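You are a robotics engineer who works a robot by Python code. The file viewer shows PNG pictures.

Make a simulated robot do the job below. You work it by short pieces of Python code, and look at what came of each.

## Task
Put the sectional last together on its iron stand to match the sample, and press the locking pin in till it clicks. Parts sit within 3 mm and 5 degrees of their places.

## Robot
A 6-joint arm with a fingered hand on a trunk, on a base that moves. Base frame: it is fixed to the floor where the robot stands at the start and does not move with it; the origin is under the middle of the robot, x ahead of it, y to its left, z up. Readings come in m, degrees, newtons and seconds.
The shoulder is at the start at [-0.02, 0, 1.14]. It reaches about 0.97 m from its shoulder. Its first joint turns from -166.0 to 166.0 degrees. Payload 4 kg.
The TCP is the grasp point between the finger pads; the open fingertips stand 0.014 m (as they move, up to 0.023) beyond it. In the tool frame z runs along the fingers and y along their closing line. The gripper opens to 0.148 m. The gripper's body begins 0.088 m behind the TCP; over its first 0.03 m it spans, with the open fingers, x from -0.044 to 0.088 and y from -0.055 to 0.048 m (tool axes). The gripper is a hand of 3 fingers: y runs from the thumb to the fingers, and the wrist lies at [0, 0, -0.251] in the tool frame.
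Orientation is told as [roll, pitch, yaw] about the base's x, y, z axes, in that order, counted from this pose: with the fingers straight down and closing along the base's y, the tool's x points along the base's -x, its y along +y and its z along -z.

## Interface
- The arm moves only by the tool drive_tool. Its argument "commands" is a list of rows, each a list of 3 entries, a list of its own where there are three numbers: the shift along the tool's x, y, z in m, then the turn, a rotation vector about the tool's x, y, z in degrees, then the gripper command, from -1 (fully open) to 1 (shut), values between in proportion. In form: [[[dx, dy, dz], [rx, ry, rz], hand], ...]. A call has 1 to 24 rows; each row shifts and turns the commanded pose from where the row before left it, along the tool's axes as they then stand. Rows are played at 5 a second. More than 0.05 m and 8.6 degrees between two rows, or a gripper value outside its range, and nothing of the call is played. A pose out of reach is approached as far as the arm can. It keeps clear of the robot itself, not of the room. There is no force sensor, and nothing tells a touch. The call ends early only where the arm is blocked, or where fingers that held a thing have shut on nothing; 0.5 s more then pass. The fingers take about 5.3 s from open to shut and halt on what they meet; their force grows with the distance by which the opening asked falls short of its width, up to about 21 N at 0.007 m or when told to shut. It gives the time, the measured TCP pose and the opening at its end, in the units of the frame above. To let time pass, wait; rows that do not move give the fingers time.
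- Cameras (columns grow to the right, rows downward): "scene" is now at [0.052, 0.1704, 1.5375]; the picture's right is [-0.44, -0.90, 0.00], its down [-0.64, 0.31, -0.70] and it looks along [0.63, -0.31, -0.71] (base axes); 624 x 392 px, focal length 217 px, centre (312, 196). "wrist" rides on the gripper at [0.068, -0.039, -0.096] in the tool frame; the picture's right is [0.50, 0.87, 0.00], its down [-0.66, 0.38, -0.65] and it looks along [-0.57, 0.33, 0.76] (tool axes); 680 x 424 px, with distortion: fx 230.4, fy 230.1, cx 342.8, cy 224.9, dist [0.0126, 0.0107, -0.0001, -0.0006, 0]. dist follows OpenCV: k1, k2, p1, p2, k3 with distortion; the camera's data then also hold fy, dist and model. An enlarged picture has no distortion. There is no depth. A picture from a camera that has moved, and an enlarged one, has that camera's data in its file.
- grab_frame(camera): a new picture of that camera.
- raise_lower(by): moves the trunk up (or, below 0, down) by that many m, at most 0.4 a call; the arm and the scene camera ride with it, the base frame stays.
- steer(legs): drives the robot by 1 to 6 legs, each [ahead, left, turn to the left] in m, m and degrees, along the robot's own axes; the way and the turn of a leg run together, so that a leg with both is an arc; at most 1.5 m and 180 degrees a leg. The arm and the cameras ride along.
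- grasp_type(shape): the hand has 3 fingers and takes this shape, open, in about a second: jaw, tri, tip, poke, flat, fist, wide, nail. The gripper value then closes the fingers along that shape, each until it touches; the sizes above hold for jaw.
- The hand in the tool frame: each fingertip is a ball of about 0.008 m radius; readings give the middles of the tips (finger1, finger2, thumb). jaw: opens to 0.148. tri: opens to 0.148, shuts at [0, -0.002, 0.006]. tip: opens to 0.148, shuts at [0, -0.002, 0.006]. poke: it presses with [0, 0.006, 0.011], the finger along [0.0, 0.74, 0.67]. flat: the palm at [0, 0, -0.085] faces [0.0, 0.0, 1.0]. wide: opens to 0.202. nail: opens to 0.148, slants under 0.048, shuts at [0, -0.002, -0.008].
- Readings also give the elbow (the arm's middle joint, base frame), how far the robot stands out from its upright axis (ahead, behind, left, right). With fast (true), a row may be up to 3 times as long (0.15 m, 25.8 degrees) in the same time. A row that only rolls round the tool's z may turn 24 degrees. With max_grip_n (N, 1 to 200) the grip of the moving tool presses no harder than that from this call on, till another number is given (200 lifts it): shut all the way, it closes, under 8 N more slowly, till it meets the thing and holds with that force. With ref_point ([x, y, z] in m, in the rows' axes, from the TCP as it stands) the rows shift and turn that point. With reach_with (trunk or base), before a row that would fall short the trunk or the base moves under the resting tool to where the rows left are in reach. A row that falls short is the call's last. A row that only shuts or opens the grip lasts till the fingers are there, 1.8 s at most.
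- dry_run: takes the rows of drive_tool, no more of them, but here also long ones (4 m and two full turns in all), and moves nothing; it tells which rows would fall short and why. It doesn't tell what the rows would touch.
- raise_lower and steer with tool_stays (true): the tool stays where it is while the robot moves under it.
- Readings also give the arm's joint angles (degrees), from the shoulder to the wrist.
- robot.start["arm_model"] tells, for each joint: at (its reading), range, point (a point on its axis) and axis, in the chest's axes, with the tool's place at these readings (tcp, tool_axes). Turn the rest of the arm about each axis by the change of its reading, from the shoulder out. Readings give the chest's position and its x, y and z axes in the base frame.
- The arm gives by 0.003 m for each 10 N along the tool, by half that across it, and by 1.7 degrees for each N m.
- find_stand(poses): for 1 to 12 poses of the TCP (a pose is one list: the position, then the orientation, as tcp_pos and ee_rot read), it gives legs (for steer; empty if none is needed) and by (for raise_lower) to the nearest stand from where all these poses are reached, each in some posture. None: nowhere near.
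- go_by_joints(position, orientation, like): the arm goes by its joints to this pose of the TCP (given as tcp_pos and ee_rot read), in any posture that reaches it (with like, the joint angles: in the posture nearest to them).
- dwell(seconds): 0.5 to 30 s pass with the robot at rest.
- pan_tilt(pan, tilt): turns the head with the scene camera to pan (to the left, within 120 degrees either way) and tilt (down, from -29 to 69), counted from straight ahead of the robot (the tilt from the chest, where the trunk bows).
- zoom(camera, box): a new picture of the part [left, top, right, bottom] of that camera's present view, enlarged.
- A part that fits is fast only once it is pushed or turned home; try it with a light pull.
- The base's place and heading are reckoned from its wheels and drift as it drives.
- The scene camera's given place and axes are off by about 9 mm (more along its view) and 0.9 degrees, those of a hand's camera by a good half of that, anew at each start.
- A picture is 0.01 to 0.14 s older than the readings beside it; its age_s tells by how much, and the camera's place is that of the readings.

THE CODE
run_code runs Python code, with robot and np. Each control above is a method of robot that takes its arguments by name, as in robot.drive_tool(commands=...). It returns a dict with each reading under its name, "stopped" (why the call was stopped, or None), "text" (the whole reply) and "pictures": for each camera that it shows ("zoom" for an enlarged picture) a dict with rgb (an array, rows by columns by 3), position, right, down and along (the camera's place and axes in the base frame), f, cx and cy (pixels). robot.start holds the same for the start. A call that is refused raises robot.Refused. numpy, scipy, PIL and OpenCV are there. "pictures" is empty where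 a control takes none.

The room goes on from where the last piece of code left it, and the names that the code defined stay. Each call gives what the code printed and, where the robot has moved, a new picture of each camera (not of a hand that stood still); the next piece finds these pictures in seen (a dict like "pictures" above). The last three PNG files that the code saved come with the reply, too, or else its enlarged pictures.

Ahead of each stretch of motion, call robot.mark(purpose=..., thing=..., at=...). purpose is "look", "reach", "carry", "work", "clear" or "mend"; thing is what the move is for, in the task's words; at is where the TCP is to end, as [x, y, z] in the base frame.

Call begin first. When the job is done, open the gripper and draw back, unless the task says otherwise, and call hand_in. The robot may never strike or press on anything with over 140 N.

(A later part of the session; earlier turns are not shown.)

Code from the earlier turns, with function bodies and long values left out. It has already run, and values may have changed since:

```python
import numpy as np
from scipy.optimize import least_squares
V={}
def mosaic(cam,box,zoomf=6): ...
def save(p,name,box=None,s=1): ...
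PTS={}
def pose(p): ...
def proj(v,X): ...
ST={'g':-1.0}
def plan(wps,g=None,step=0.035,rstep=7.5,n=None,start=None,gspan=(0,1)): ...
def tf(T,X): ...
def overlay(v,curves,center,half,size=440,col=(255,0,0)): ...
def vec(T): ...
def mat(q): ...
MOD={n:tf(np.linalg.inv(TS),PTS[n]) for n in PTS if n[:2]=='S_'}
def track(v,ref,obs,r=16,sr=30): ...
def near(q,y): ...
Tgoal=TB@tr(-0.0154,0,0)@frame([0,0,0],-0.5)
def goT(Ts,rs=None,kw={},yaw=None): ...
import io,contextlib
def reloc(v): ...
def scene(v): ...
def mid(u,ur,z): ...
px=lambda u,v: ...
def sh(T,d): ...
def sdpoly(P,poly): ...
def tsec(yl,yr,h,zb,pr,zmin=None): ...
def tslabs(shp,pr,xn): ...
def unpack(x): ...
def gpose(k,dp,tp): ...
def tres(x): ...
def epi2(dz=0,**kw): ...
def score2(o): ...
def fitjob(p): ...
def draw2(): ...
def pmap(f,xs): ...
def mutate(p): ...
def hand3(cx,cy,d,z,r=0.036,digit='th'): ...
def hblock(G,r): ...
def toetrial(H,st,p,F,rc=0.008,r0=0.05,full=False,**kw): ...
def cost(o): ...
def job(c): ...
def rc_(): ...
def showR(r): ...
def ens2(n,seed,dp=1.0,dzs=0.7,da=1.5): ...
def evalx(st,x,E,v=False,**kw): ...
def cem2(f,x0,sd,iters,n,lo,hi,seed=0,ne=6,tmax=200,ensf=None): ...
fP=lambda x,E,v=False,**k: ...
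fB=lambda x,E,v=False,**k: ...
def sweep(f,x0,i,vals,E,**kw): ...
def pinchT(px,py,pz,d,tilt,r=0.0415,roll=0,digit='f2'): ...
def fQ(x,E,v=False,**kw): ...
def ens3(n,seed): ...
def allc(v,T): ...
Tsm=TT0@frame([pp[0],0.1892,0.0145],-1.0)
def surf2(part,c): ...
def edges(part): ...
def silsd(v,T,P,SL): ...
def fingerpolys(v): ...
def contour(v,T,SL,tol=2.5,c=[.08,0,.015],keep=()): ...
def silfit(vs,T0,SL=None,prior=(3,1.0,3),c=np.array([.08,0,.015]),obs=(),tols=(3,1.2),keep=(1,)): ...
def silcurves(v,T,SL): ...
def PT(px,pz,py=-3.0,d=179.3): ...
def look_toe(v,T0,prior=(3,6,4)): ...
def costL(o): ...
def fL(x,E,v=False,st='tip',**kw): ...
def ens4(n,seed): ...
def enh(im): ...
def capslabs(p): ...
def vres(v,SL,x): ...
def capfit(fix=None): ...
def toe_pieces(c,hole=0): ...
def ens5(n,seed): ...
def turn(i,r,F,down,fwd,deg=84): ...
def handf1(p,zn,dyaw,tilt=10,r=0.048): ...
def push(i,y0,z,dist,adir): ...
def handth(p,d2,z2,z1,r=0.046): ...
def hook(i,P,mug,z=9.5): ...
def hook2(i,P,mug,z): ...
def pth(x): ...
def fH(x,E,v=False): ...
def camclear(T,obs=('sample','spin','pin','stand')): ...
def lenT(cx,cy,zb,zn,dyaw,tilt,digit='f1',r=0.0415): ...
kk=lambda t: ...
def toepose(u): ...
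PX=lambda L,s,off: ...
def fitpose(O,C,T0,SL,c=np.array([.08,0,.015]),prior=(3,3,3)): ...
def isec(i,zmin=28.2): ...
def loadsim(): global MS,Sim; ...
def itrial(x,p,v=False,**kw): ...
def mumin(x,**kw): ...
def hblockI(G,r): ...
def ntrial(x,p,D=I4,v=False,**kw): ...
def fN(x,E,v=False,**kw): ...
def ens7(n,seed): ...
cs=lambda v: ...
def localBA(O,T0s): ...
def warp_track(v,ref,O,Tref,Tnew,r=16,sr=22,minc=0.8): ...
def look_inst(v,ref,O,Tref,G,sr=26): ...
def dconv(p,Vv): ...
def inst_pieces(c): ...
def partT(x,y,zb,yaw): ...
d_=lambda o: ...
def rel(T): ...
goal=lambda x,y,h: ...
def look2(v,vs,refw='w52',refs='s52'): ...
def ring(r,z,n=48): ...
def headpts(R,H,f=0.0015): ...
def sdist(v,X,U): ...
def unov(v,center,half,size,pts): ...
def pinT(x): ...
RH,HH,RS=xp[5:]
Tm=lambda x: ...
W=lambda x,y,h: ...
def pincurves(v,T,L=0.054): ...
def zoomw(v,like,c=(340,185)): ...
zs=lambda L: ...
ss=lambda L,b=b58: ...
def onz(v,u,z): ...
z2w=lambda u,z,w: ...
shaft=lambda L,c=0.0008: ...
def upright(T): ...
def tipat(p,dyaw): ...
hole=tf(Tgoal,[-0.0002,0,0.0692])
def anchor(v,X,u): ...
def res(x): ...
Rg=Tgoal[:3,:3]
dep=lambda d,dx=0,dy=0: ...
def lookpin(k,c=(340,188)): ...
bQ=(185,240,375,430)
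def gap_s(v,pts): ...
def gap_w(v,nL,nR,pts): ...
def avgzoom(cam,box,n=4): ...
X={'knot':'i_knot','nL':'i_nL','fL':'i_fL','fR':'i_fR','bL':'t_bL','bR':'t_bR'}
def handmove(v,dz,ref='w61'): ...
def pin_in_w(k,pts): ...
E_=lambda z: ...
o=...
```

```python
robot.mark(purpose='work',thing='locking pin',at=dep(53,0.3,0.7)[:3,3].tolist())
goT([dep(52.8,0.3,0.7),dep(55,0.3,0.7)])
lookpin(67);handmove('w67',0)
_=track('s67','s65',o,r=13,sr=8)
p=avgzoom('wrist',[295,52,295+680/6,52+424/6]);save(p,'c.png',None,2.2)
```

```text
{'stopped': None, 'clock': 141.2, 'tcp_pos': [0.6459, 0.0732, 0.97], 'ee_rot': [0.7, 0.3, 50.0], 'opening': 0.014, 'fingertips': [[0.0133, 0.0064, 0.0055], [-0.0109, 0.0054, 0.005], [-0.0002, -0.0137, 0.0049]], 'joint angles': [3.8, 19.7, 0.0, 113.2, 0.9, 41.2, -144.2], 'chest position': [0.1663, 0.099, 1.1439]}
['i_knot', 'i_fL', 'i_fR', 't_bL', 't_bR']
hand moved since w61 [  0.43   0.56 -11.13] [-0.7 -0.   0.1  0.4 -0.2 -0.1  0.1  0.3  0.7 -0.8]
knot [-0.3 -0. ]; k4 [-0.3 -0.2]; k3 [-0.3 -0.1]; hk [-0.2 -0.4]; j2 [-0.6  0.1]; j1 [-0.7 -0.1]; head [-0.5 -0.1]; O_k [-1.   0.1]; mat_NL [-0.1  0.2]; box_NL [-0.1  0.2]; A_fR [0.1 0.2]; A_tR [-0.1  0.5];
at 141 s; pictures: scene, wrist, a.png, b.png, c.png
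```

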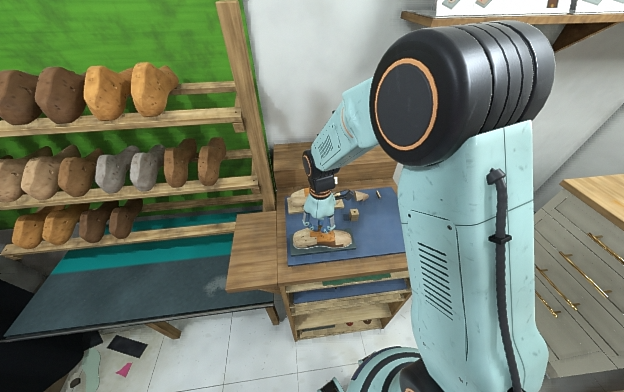

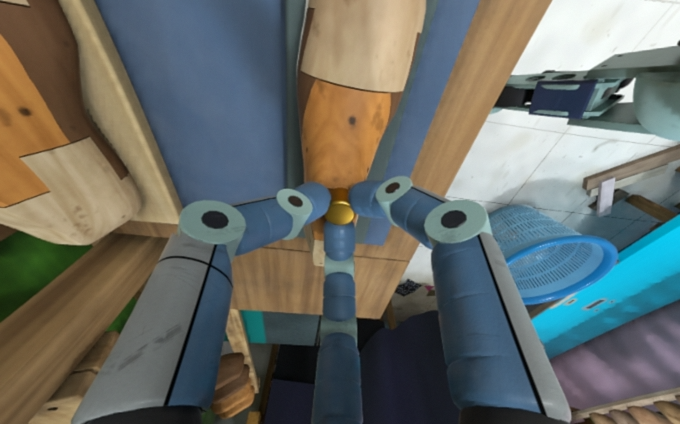

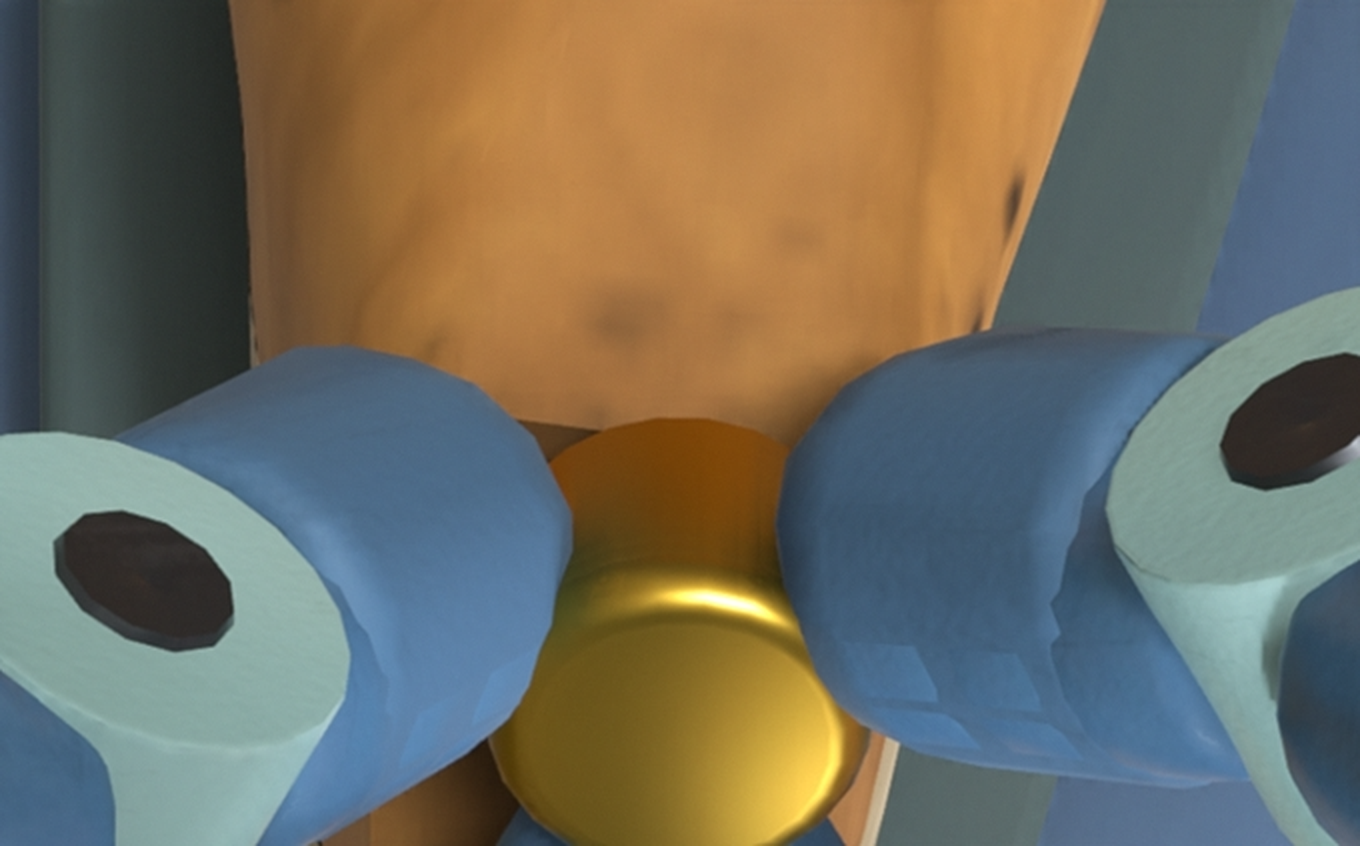

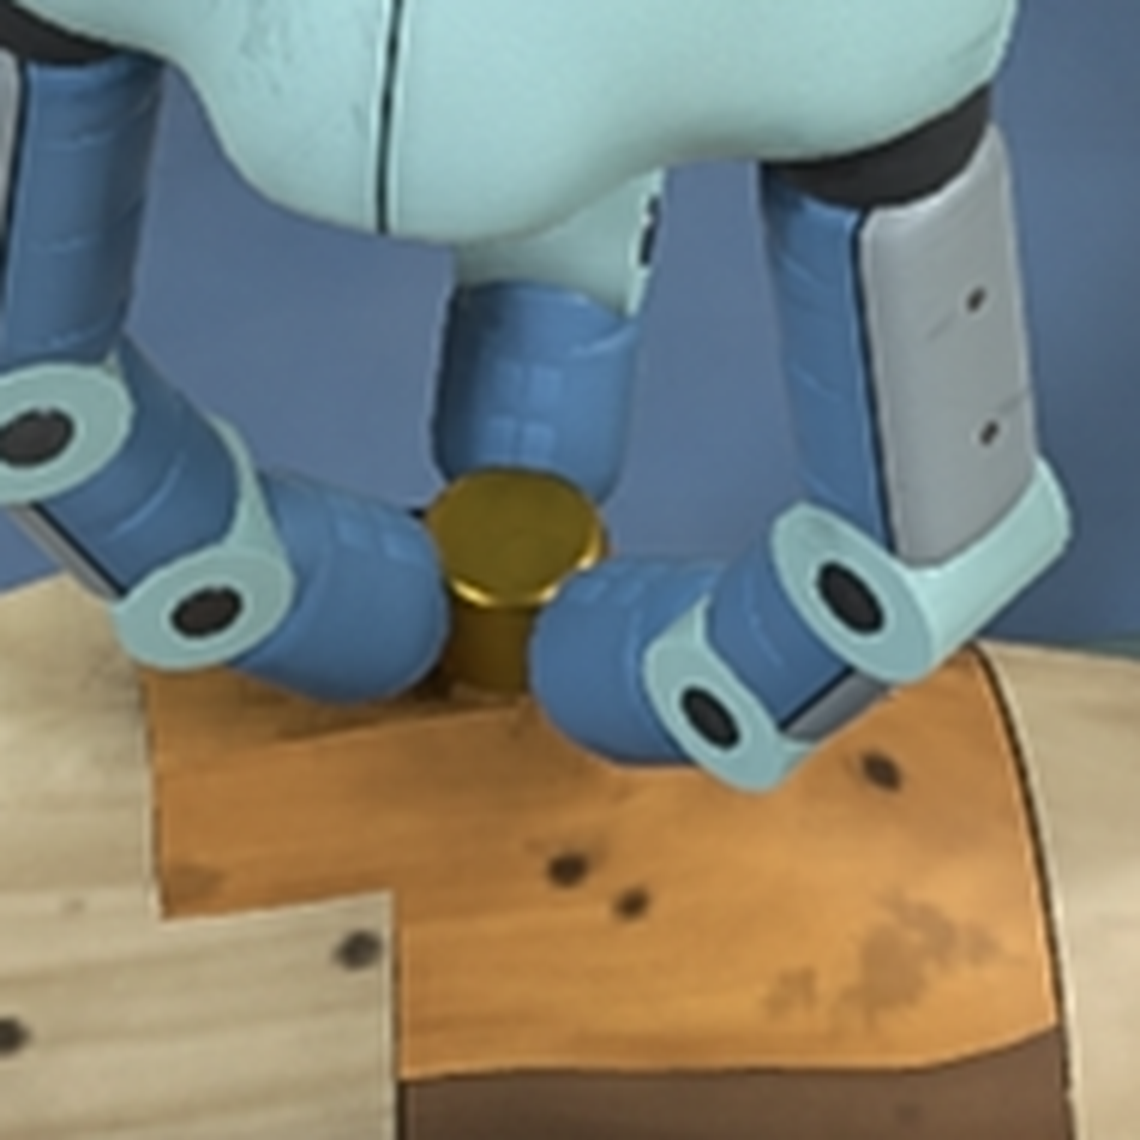

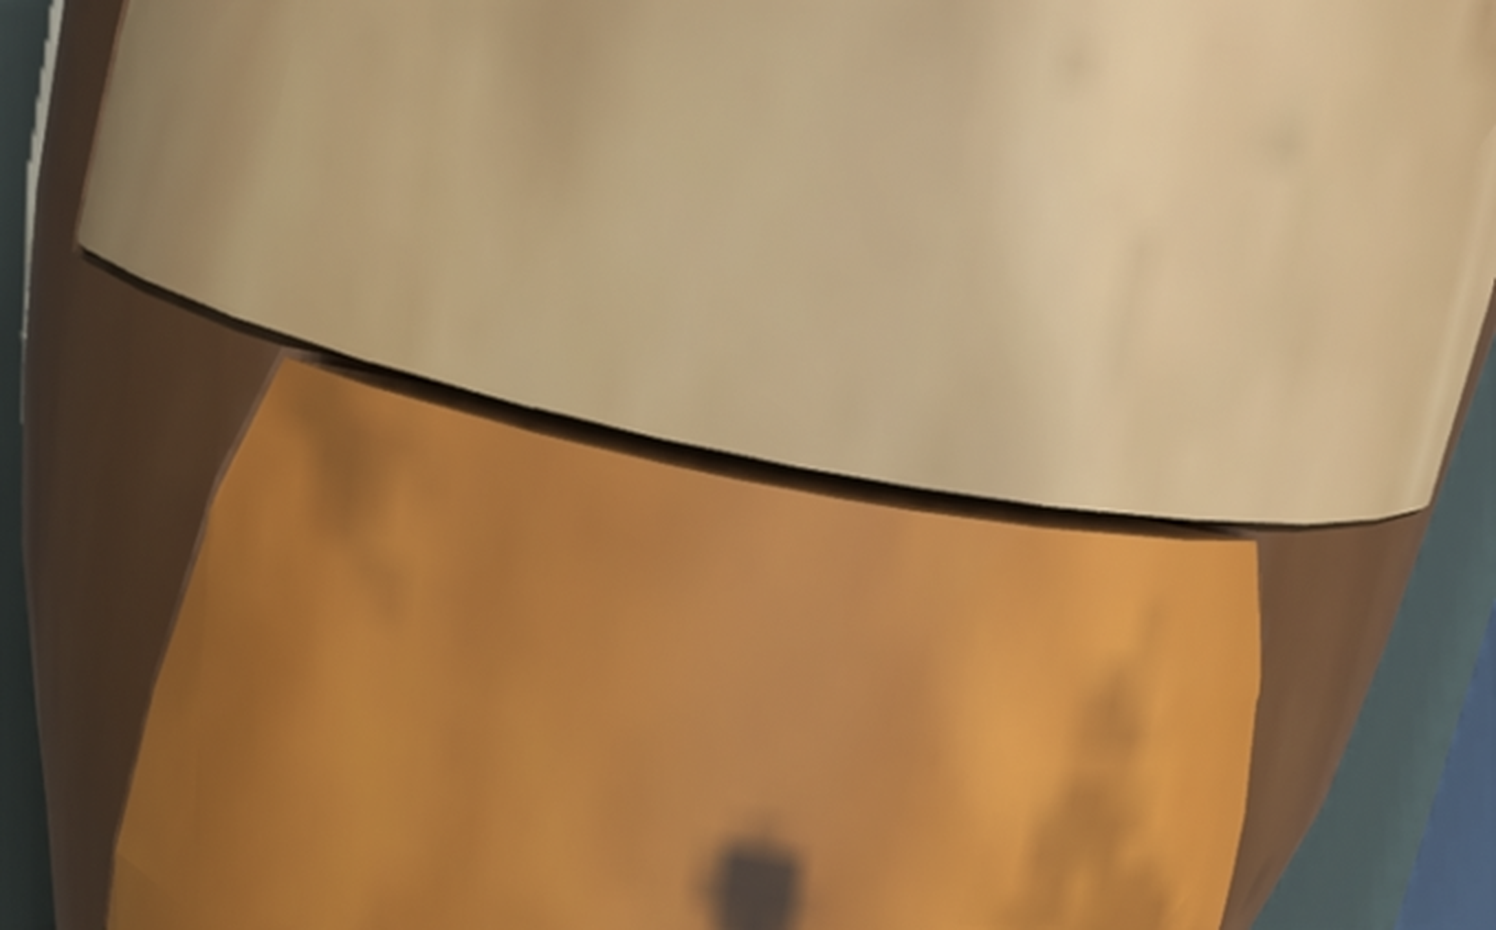

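```python
end=np.array([0.61,-0.06,1.075])
robot.mark(purpose='clear',thing='locking pin',at=end.tolist())
A=dep(53.6,0.3,0.7);qa=near(vec(A),50)
wps=[np.r_[qa[:2],qa[2]+0.03,qa[3:]],np.r_[0.635,0.03,1.045,0,0,46],np.r_[end,0,0,38]]
_,Q=plan(wps,start=qa,step=0.028,n=9)
Ts=[A,A]+[mat(q) for q in Q[1:]];rs=[0.018,0.024]+list(np.linspace(0.025,0.048,9))
print([(np.round((q[:3]-qa[:3])*1e3)).tolist() for q in Q[:4]])
goT(Ts,rs)
scene('s68');V['w68']=mosaic('wrist',[100,0,640,400],4)
save(overlay('s68',[],tf(Tgoal,[0.01,0.085,0.04]),0.135,1400),'a.png')
save(np.vstack([V['s1']['rgb'][:600,:1000],V['s68']['rgb'][:600,:1000]]),'b.png',None,1.2)
save(V['w68'],'c.png',None,0.7)
```

```text
[[0.0, 0.0, 0.0], [0.0, 0.0, 12.0], [-0.0, -1.0, 37.0], [-3.0, -16.0, 57.0]]
{'stopped': None, 'clock': 144.4, 'tcp_pos': [0.612, -0.0607, 1.0765], 'ee_rot': [0.0, -0.2, 37.9], 'opening': 0.0795, 'fingertips': [[0.0416, 0.024, 0.0058], [-0.0405, 0.0237, 0.0058], [-0.0006, -0.0476, 0.0056]], 'joint angles': [22.6, 9.5, 0.0, 108.4, 3.4, 55.8, -152.1], 'chest position': [0.1664, 0.099, 1.1438]}
['mat_FR', 'mat_NL', 'mat_NR', 'box_NR', 'box_NL', 'O_k', 'Q_i']
locate s68 7 [0.1 0.2 0.3 0.  0.3 0.6 0.5] [-0.   0.1  0. ]
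at 144 s; pictures: scene, wrist, a.png, b.png, c.png
```

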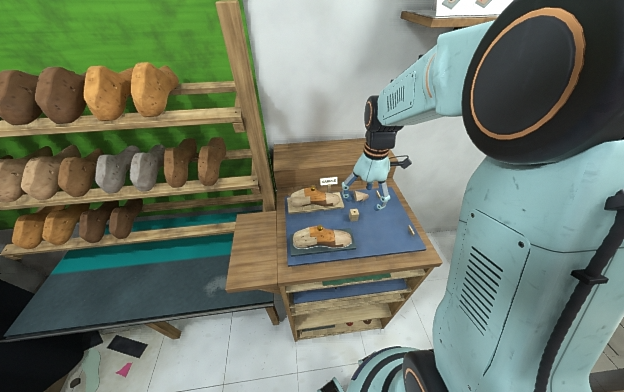

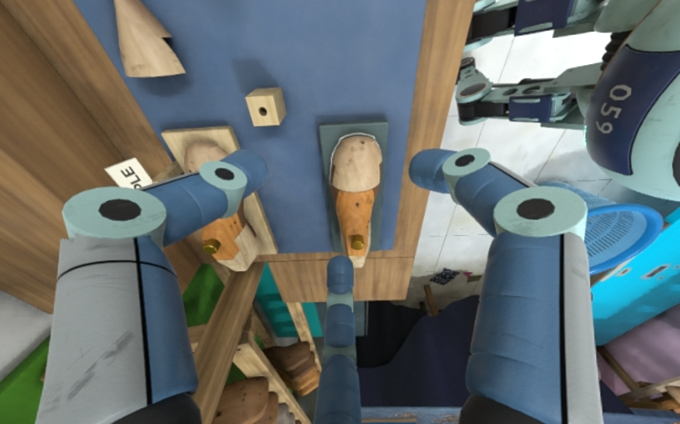

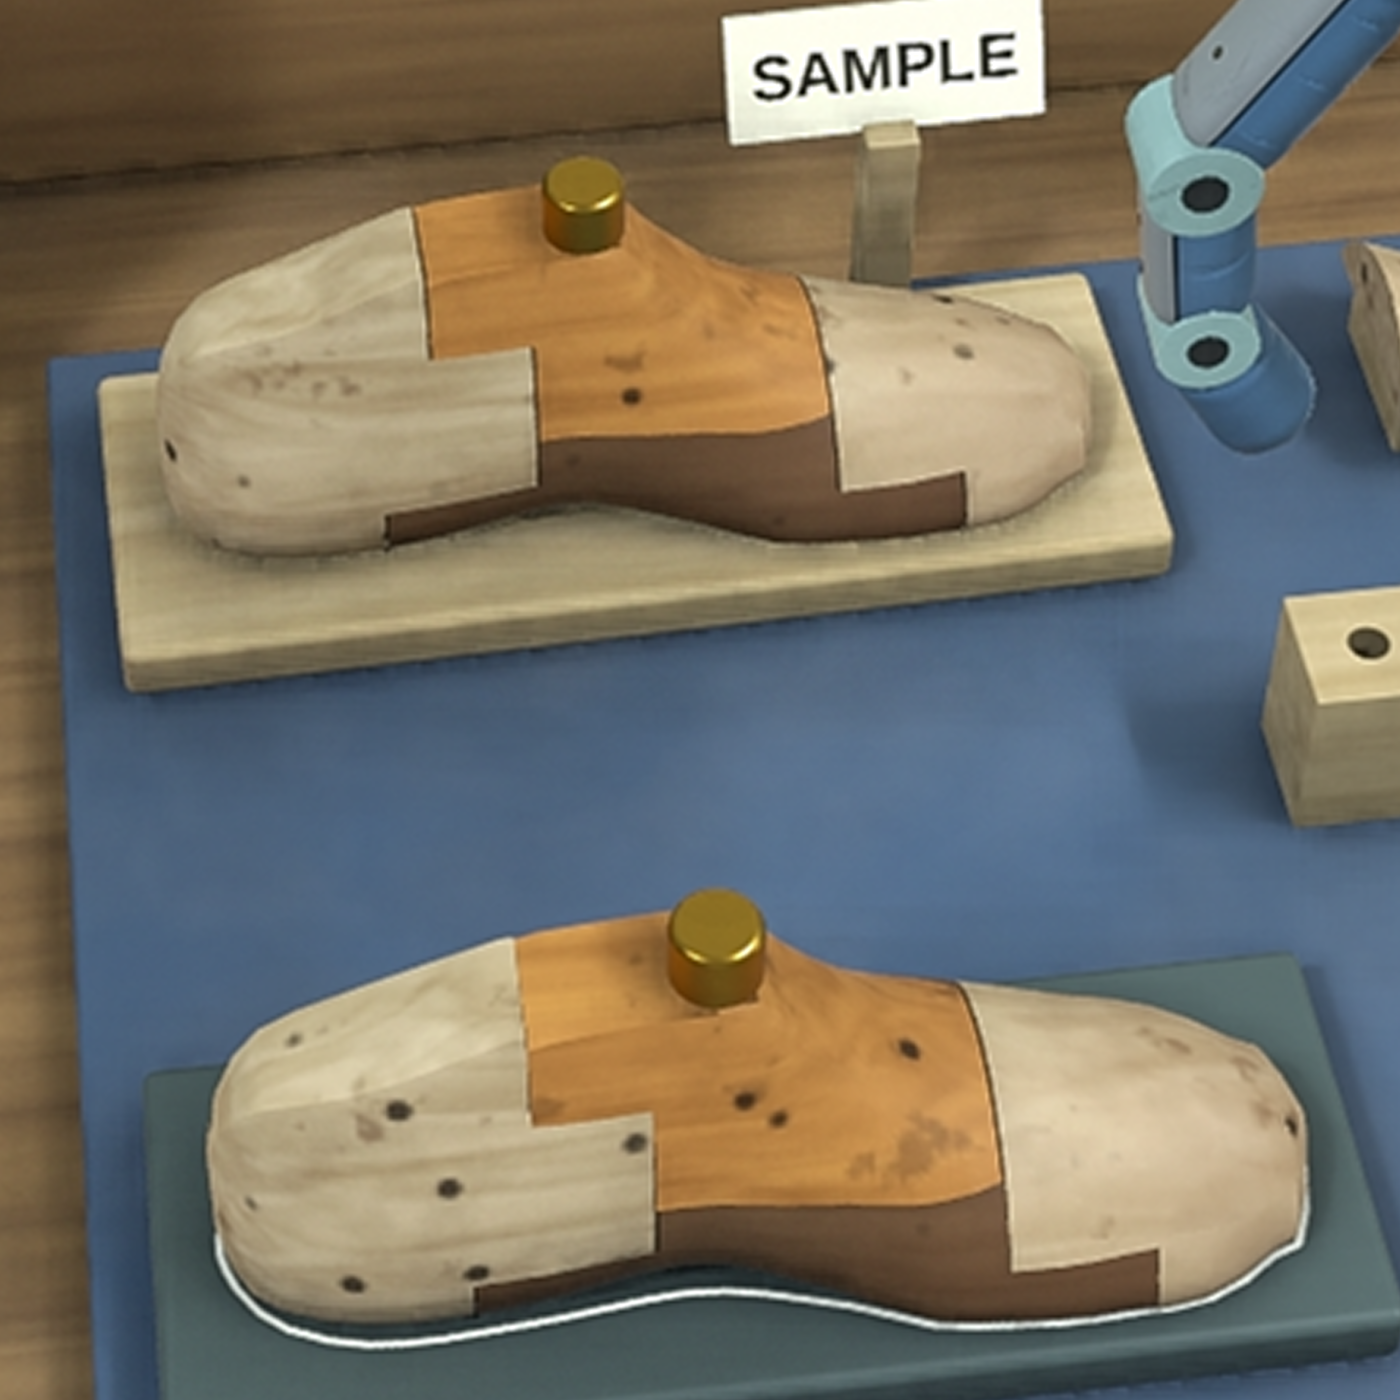

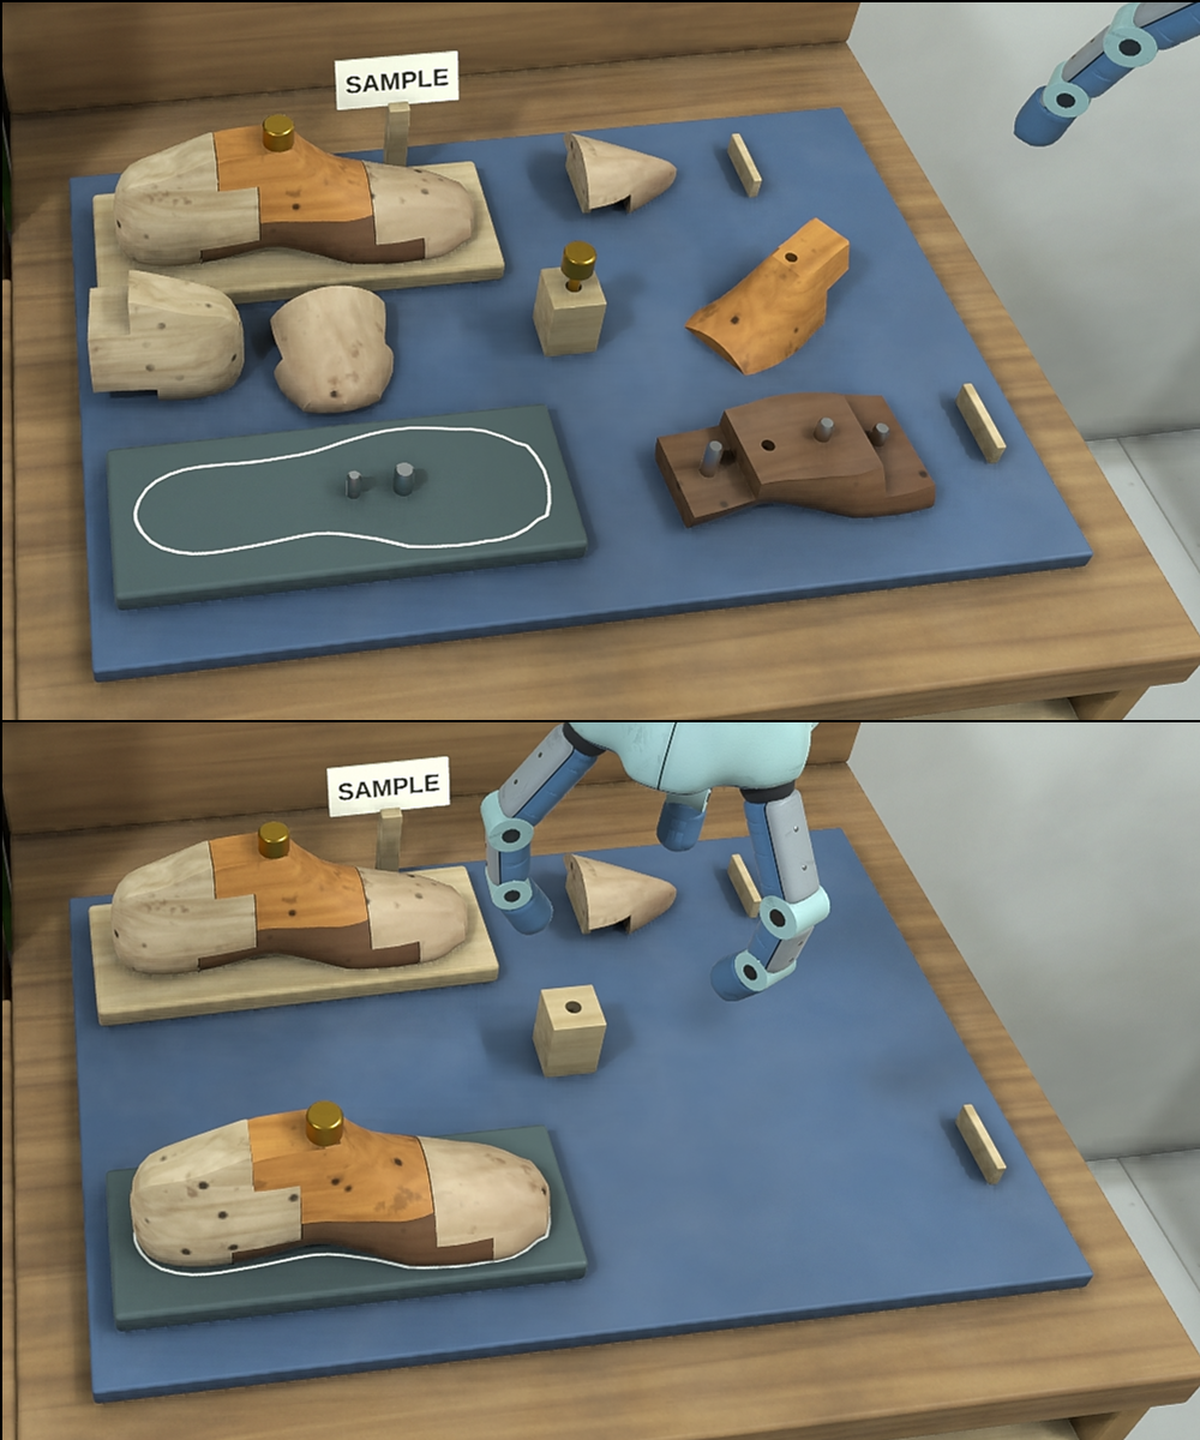

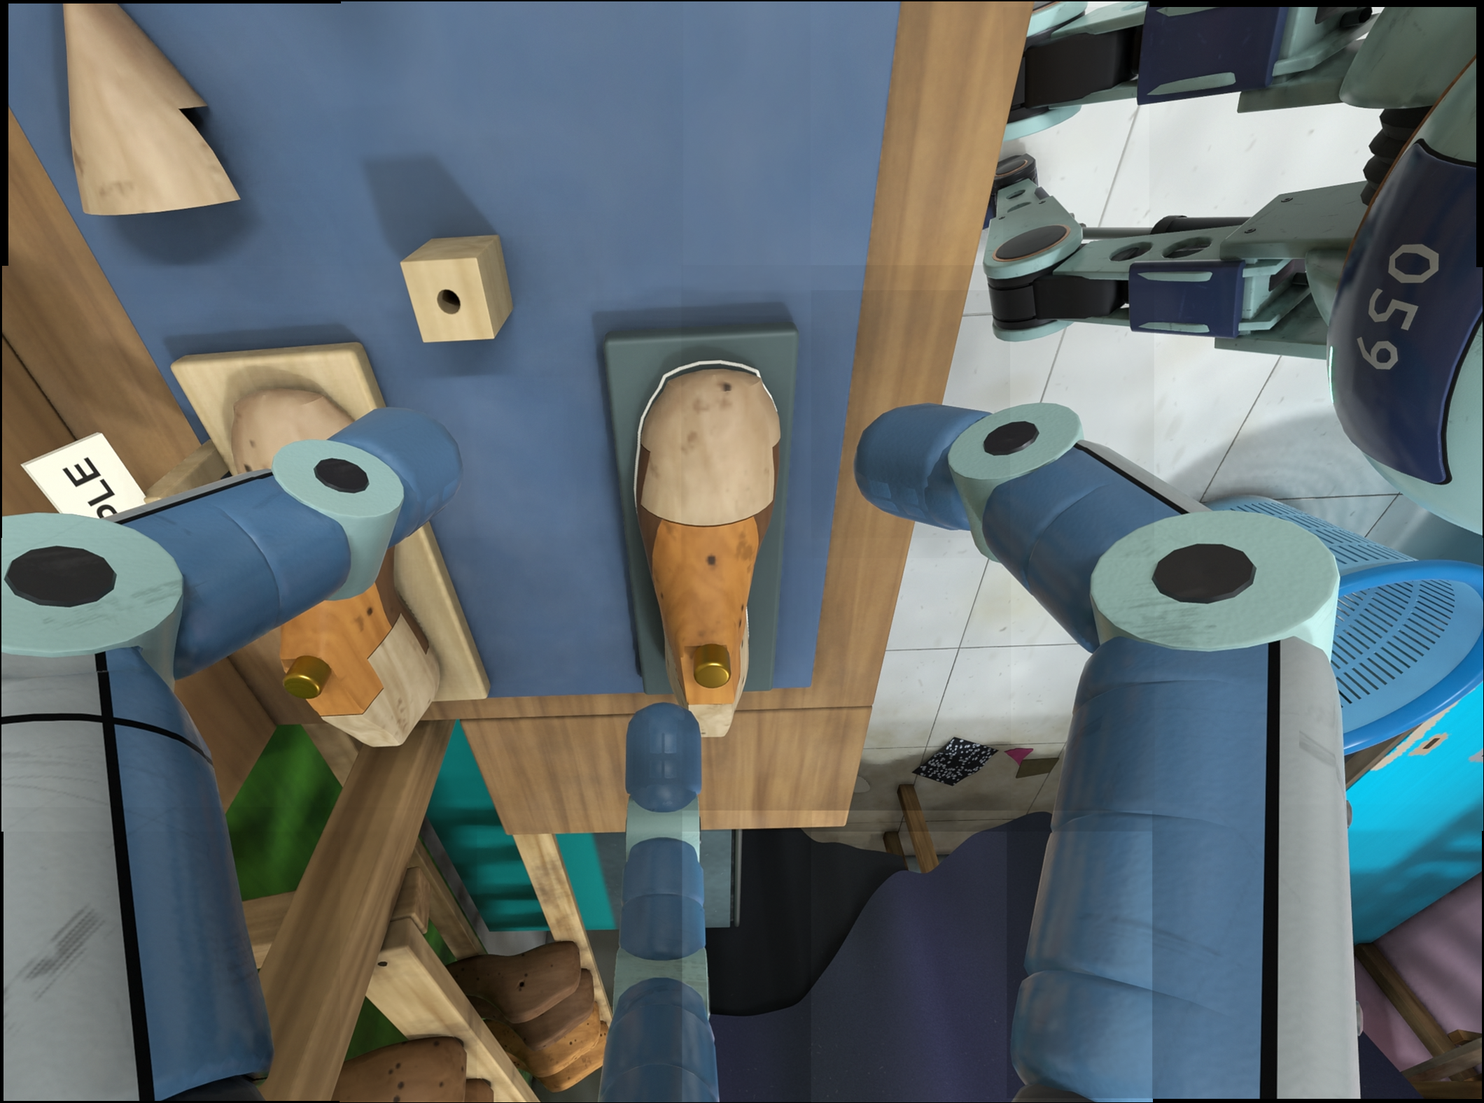

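```python
cc=tf(Tgoal,[0.01,0.085,0.04]);U=lambda L:unov('s68',cc,0.135,1400,L)
pts=dict(i_knot=(908,1048),i_k4=(745,1100),i_k3=(779,1118),i_iR=(654,1112),i_fR=(1001,1184),i_tL=(515,938),t_bR=(1013,1272),t_iR=(1160,1248))
for n,u in pts.items():
    Xw=tf(Tgoal,MOD[n]);print(n,((U([u])[0]-proj('s68',Xw))*np.linalg.norm(Xw-pose('s68')[1])/V['s68']['f']*1e3).round(1),end='; ')
print()
for nm,T,hp,ref in(('mine',Tgoal,[(716,889),(682,900),(668,930),(752,903),(766,930),(668,970),(715,1008),(763,972)],dict(i_iR=(654,1112),i_tL=(515,938),i_fR=(1001,1184))),('sample',Tsm,[(583,156),(555,165),(542,188),(612,166),(624,188),(544,228),(583,254),(623,226)],dict(i_iR=(535,347),i_tL=(416,207),i_fR=(829,414)))):
    d=np.mean([U([u])[0]-proj('s68',tf(T,MOD[n])) for n,u in ref.items()],0)
    s=least_squares(lambda x:sdist('s68',tf(T,headpts(RH,HH)+[x[0],0,x[1]]),U(hp)-d)-x[2],[0,0.083,0],x_scale=1e-3);print(nm,'head top',(s.x[:2]*1e3).round(1))
```

```text
i_knot [-0.9  0.3]; i_k4 [-1.1 -0.2]; i_k3 [-1.2 -0.2]; i_iR [-0.6  0. ]; i_fR [-1.  1.]; i_tL [-0.3 -0.2]; t_bR [-0.9  0.4]; t_iR [-0.7  0.4]; 
mine head top [ 0.2 82.9]
sample head top [-0.3 82. ]
at 144 s; pictures: none, as the robot has not moved
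```

```python
def wz(name,Xw):
    u=proj('w68',Xw);c=(u-[V['w68']['cx'],V['w68']['cy']])/V['w68']['f']*230.4+[342.8,224.9];zoomw(name,'w68',c)
wz('zm',tf(Tgoal,[0,0,0.07]));wz('zs',tf(Tsm,[0,0,0.07]))
save(np.hstack([overlay('zm',[],tf(Tgoal,[-0.01,0,0.072]),0.026,800),overlay('zs',[],tf(Tsm,[-0.01,0,0.072]),0.026,800)]),'a.png')
pz=avgzoom('scene',[270,178,270+104,178+392/6],12);R,P=pose('s68');V['sz']=dict(pz,cam='scene',R=R,P=P,cx=pz['cx']-0.5,cy=pz['cy']-0.5)
save(np.hstack([overlay('sz',[],tf(Tgoal,[-0.01,0,0.068]),0.03,800),overlay('sz',[],tf(Tsm,[-0.01,0,0.068]),0.03,800)]),'b.png')
```

```text
at 144 s; pictures: a.png, b.png
```

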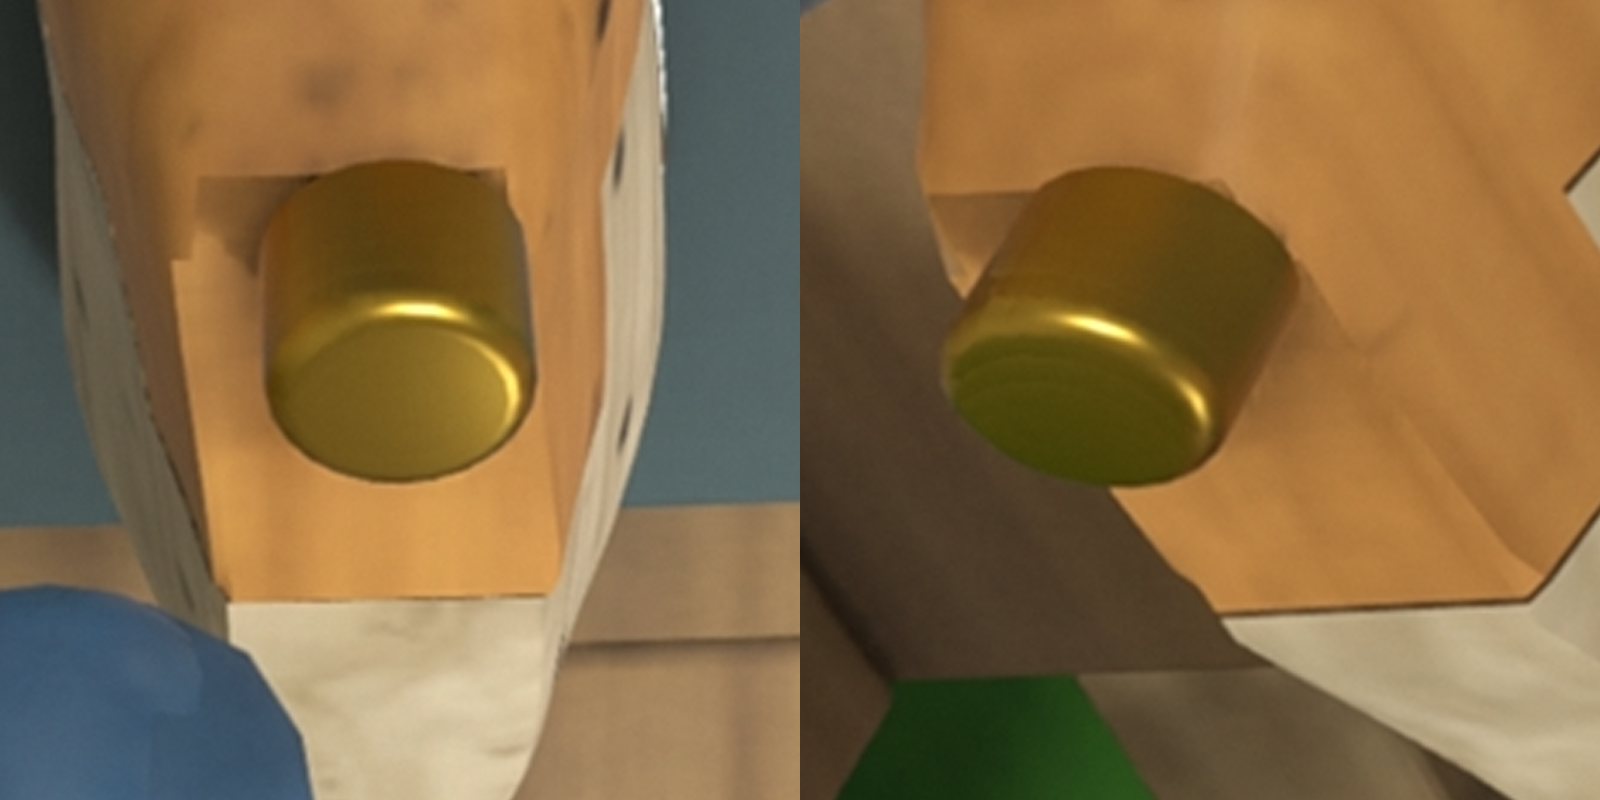

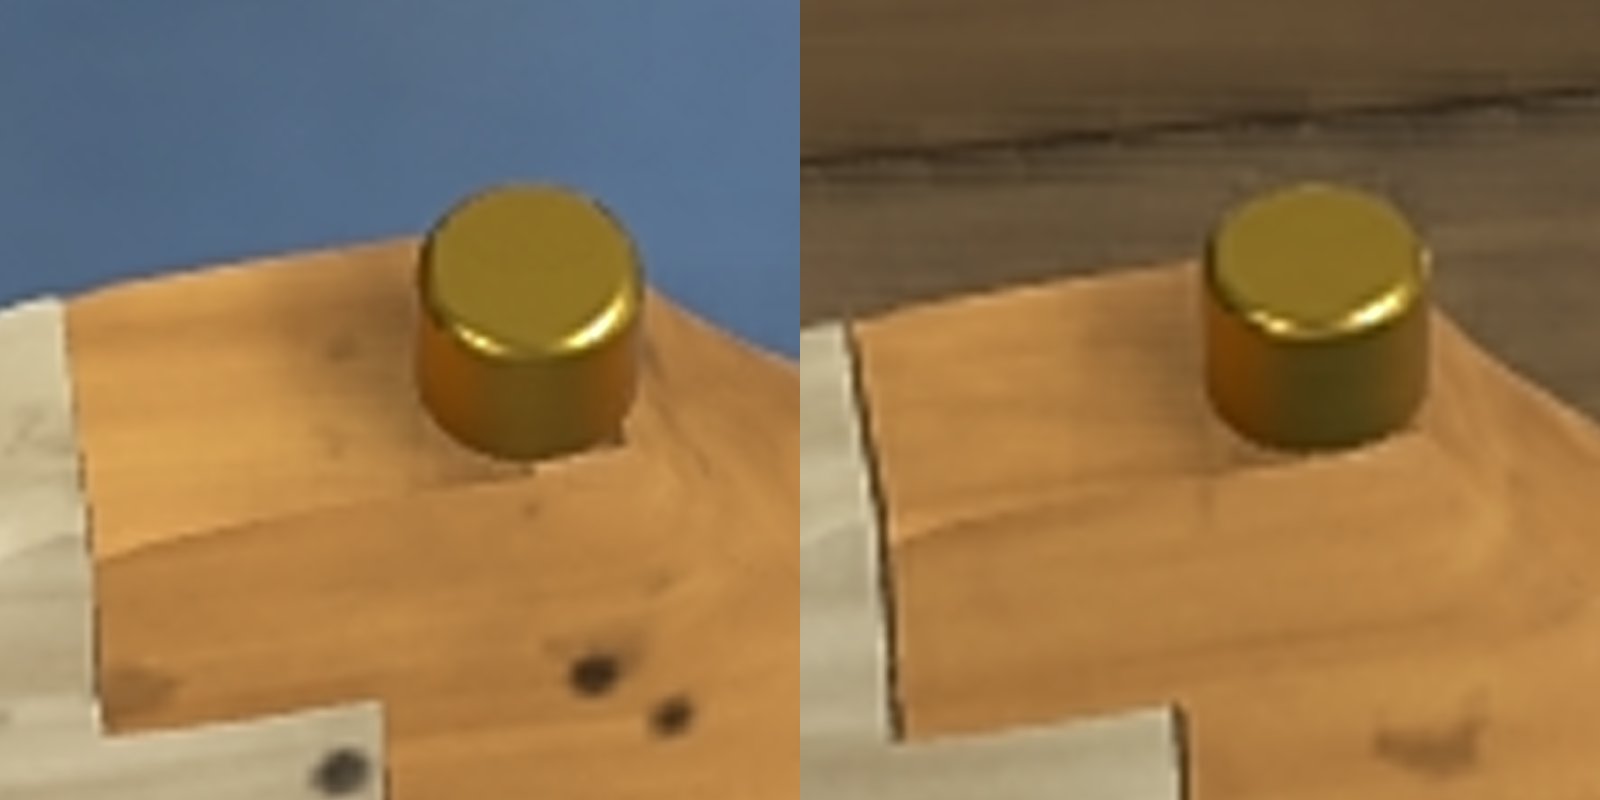

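```python
def both(T,wv,wo,wh,wr,sh_,sr_):
    uw=lambda L:unov(wv,tf(T,[-0.01,0,0.072]),0.026,800,np.array(L,float)-[wo,0]);us=lambda L:unov('sz',tf(T,[-0.01,0,0.068]),0.03,800,np.array(L,float)-[wo,0])
    dw=np.mean([uw([u])[0]-proj(wv,tf(T,MOD[n])) for n,u in wr.items()],0);ds=np.mean([us([u])[0]-proj('sz',tf(T,MOD[n])) for n,u in sr_.items()],0)
    f=lambda x:np.r_[sdist(wv,tf(T,headpts(RH,HH)+x[:3]),uw(wh)-dw)-x[3],2*(sdist('sz',tf(T,headpts(RH,HH)+x[:3]),us(sh_)-ds)-x[4])]
    s=least_squares(f,[0,0,0.083,0,0],x_scale=1e-3);print((s.x[:3]*1e3).round(2),s.fun.round(1))
both(Tgoal,'zm',0,[(395,160),(300,187),(261,250),(265,385),(300,448),(400,481),(500,445),(537,378),(526,240),(485,182)],dict(i_nL=(197,178),i_nR=(506,169)),[(530,184),(450,210),(418,275),(416,375),(450,435),(525,461),(600,437),(643,280),(612,210)],dict(i_nR=(626,444),i_tL=(66,300)))
both(Tsm,'zs',800,[(1120,166),(1040,187),(985,275),(942,365),(1010,452),(1135,487),(1215,452),(1299,285),(1260,212)],dict(i_nL=(930,194),i_nR=(1222,181)),[(1317,184),(1235,205),(1203,262),(1204,375),(1240,430),(1315,451),(1390,428),(1431,262),(1398,205)],dict(i_nR=(1422,433),i_tL=(854,323)))
```

```text
[ 0.16  0.08 82.42] [-0.3  0.5 -0.  -0.4 -0.5  0.4 -0.3 -0.1  0.4  0.4  0.2  0.3 -0.3 -0.   0.4  0.1 -0.8 -0.7  0.8]
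[ 0.06 -0.07 81.85] [ 0.8  0.7 -1.3 -1.5 -1.2 -0.  -0.5  0.7  2.5  1.5  2.2  0.6  0.3 -1.3 -2.  -2.7 -0.2  1.6]
at 144 s; pictures: none, as the robot has not moved
```

Request:
hand_in()

```text
Handed in.
```

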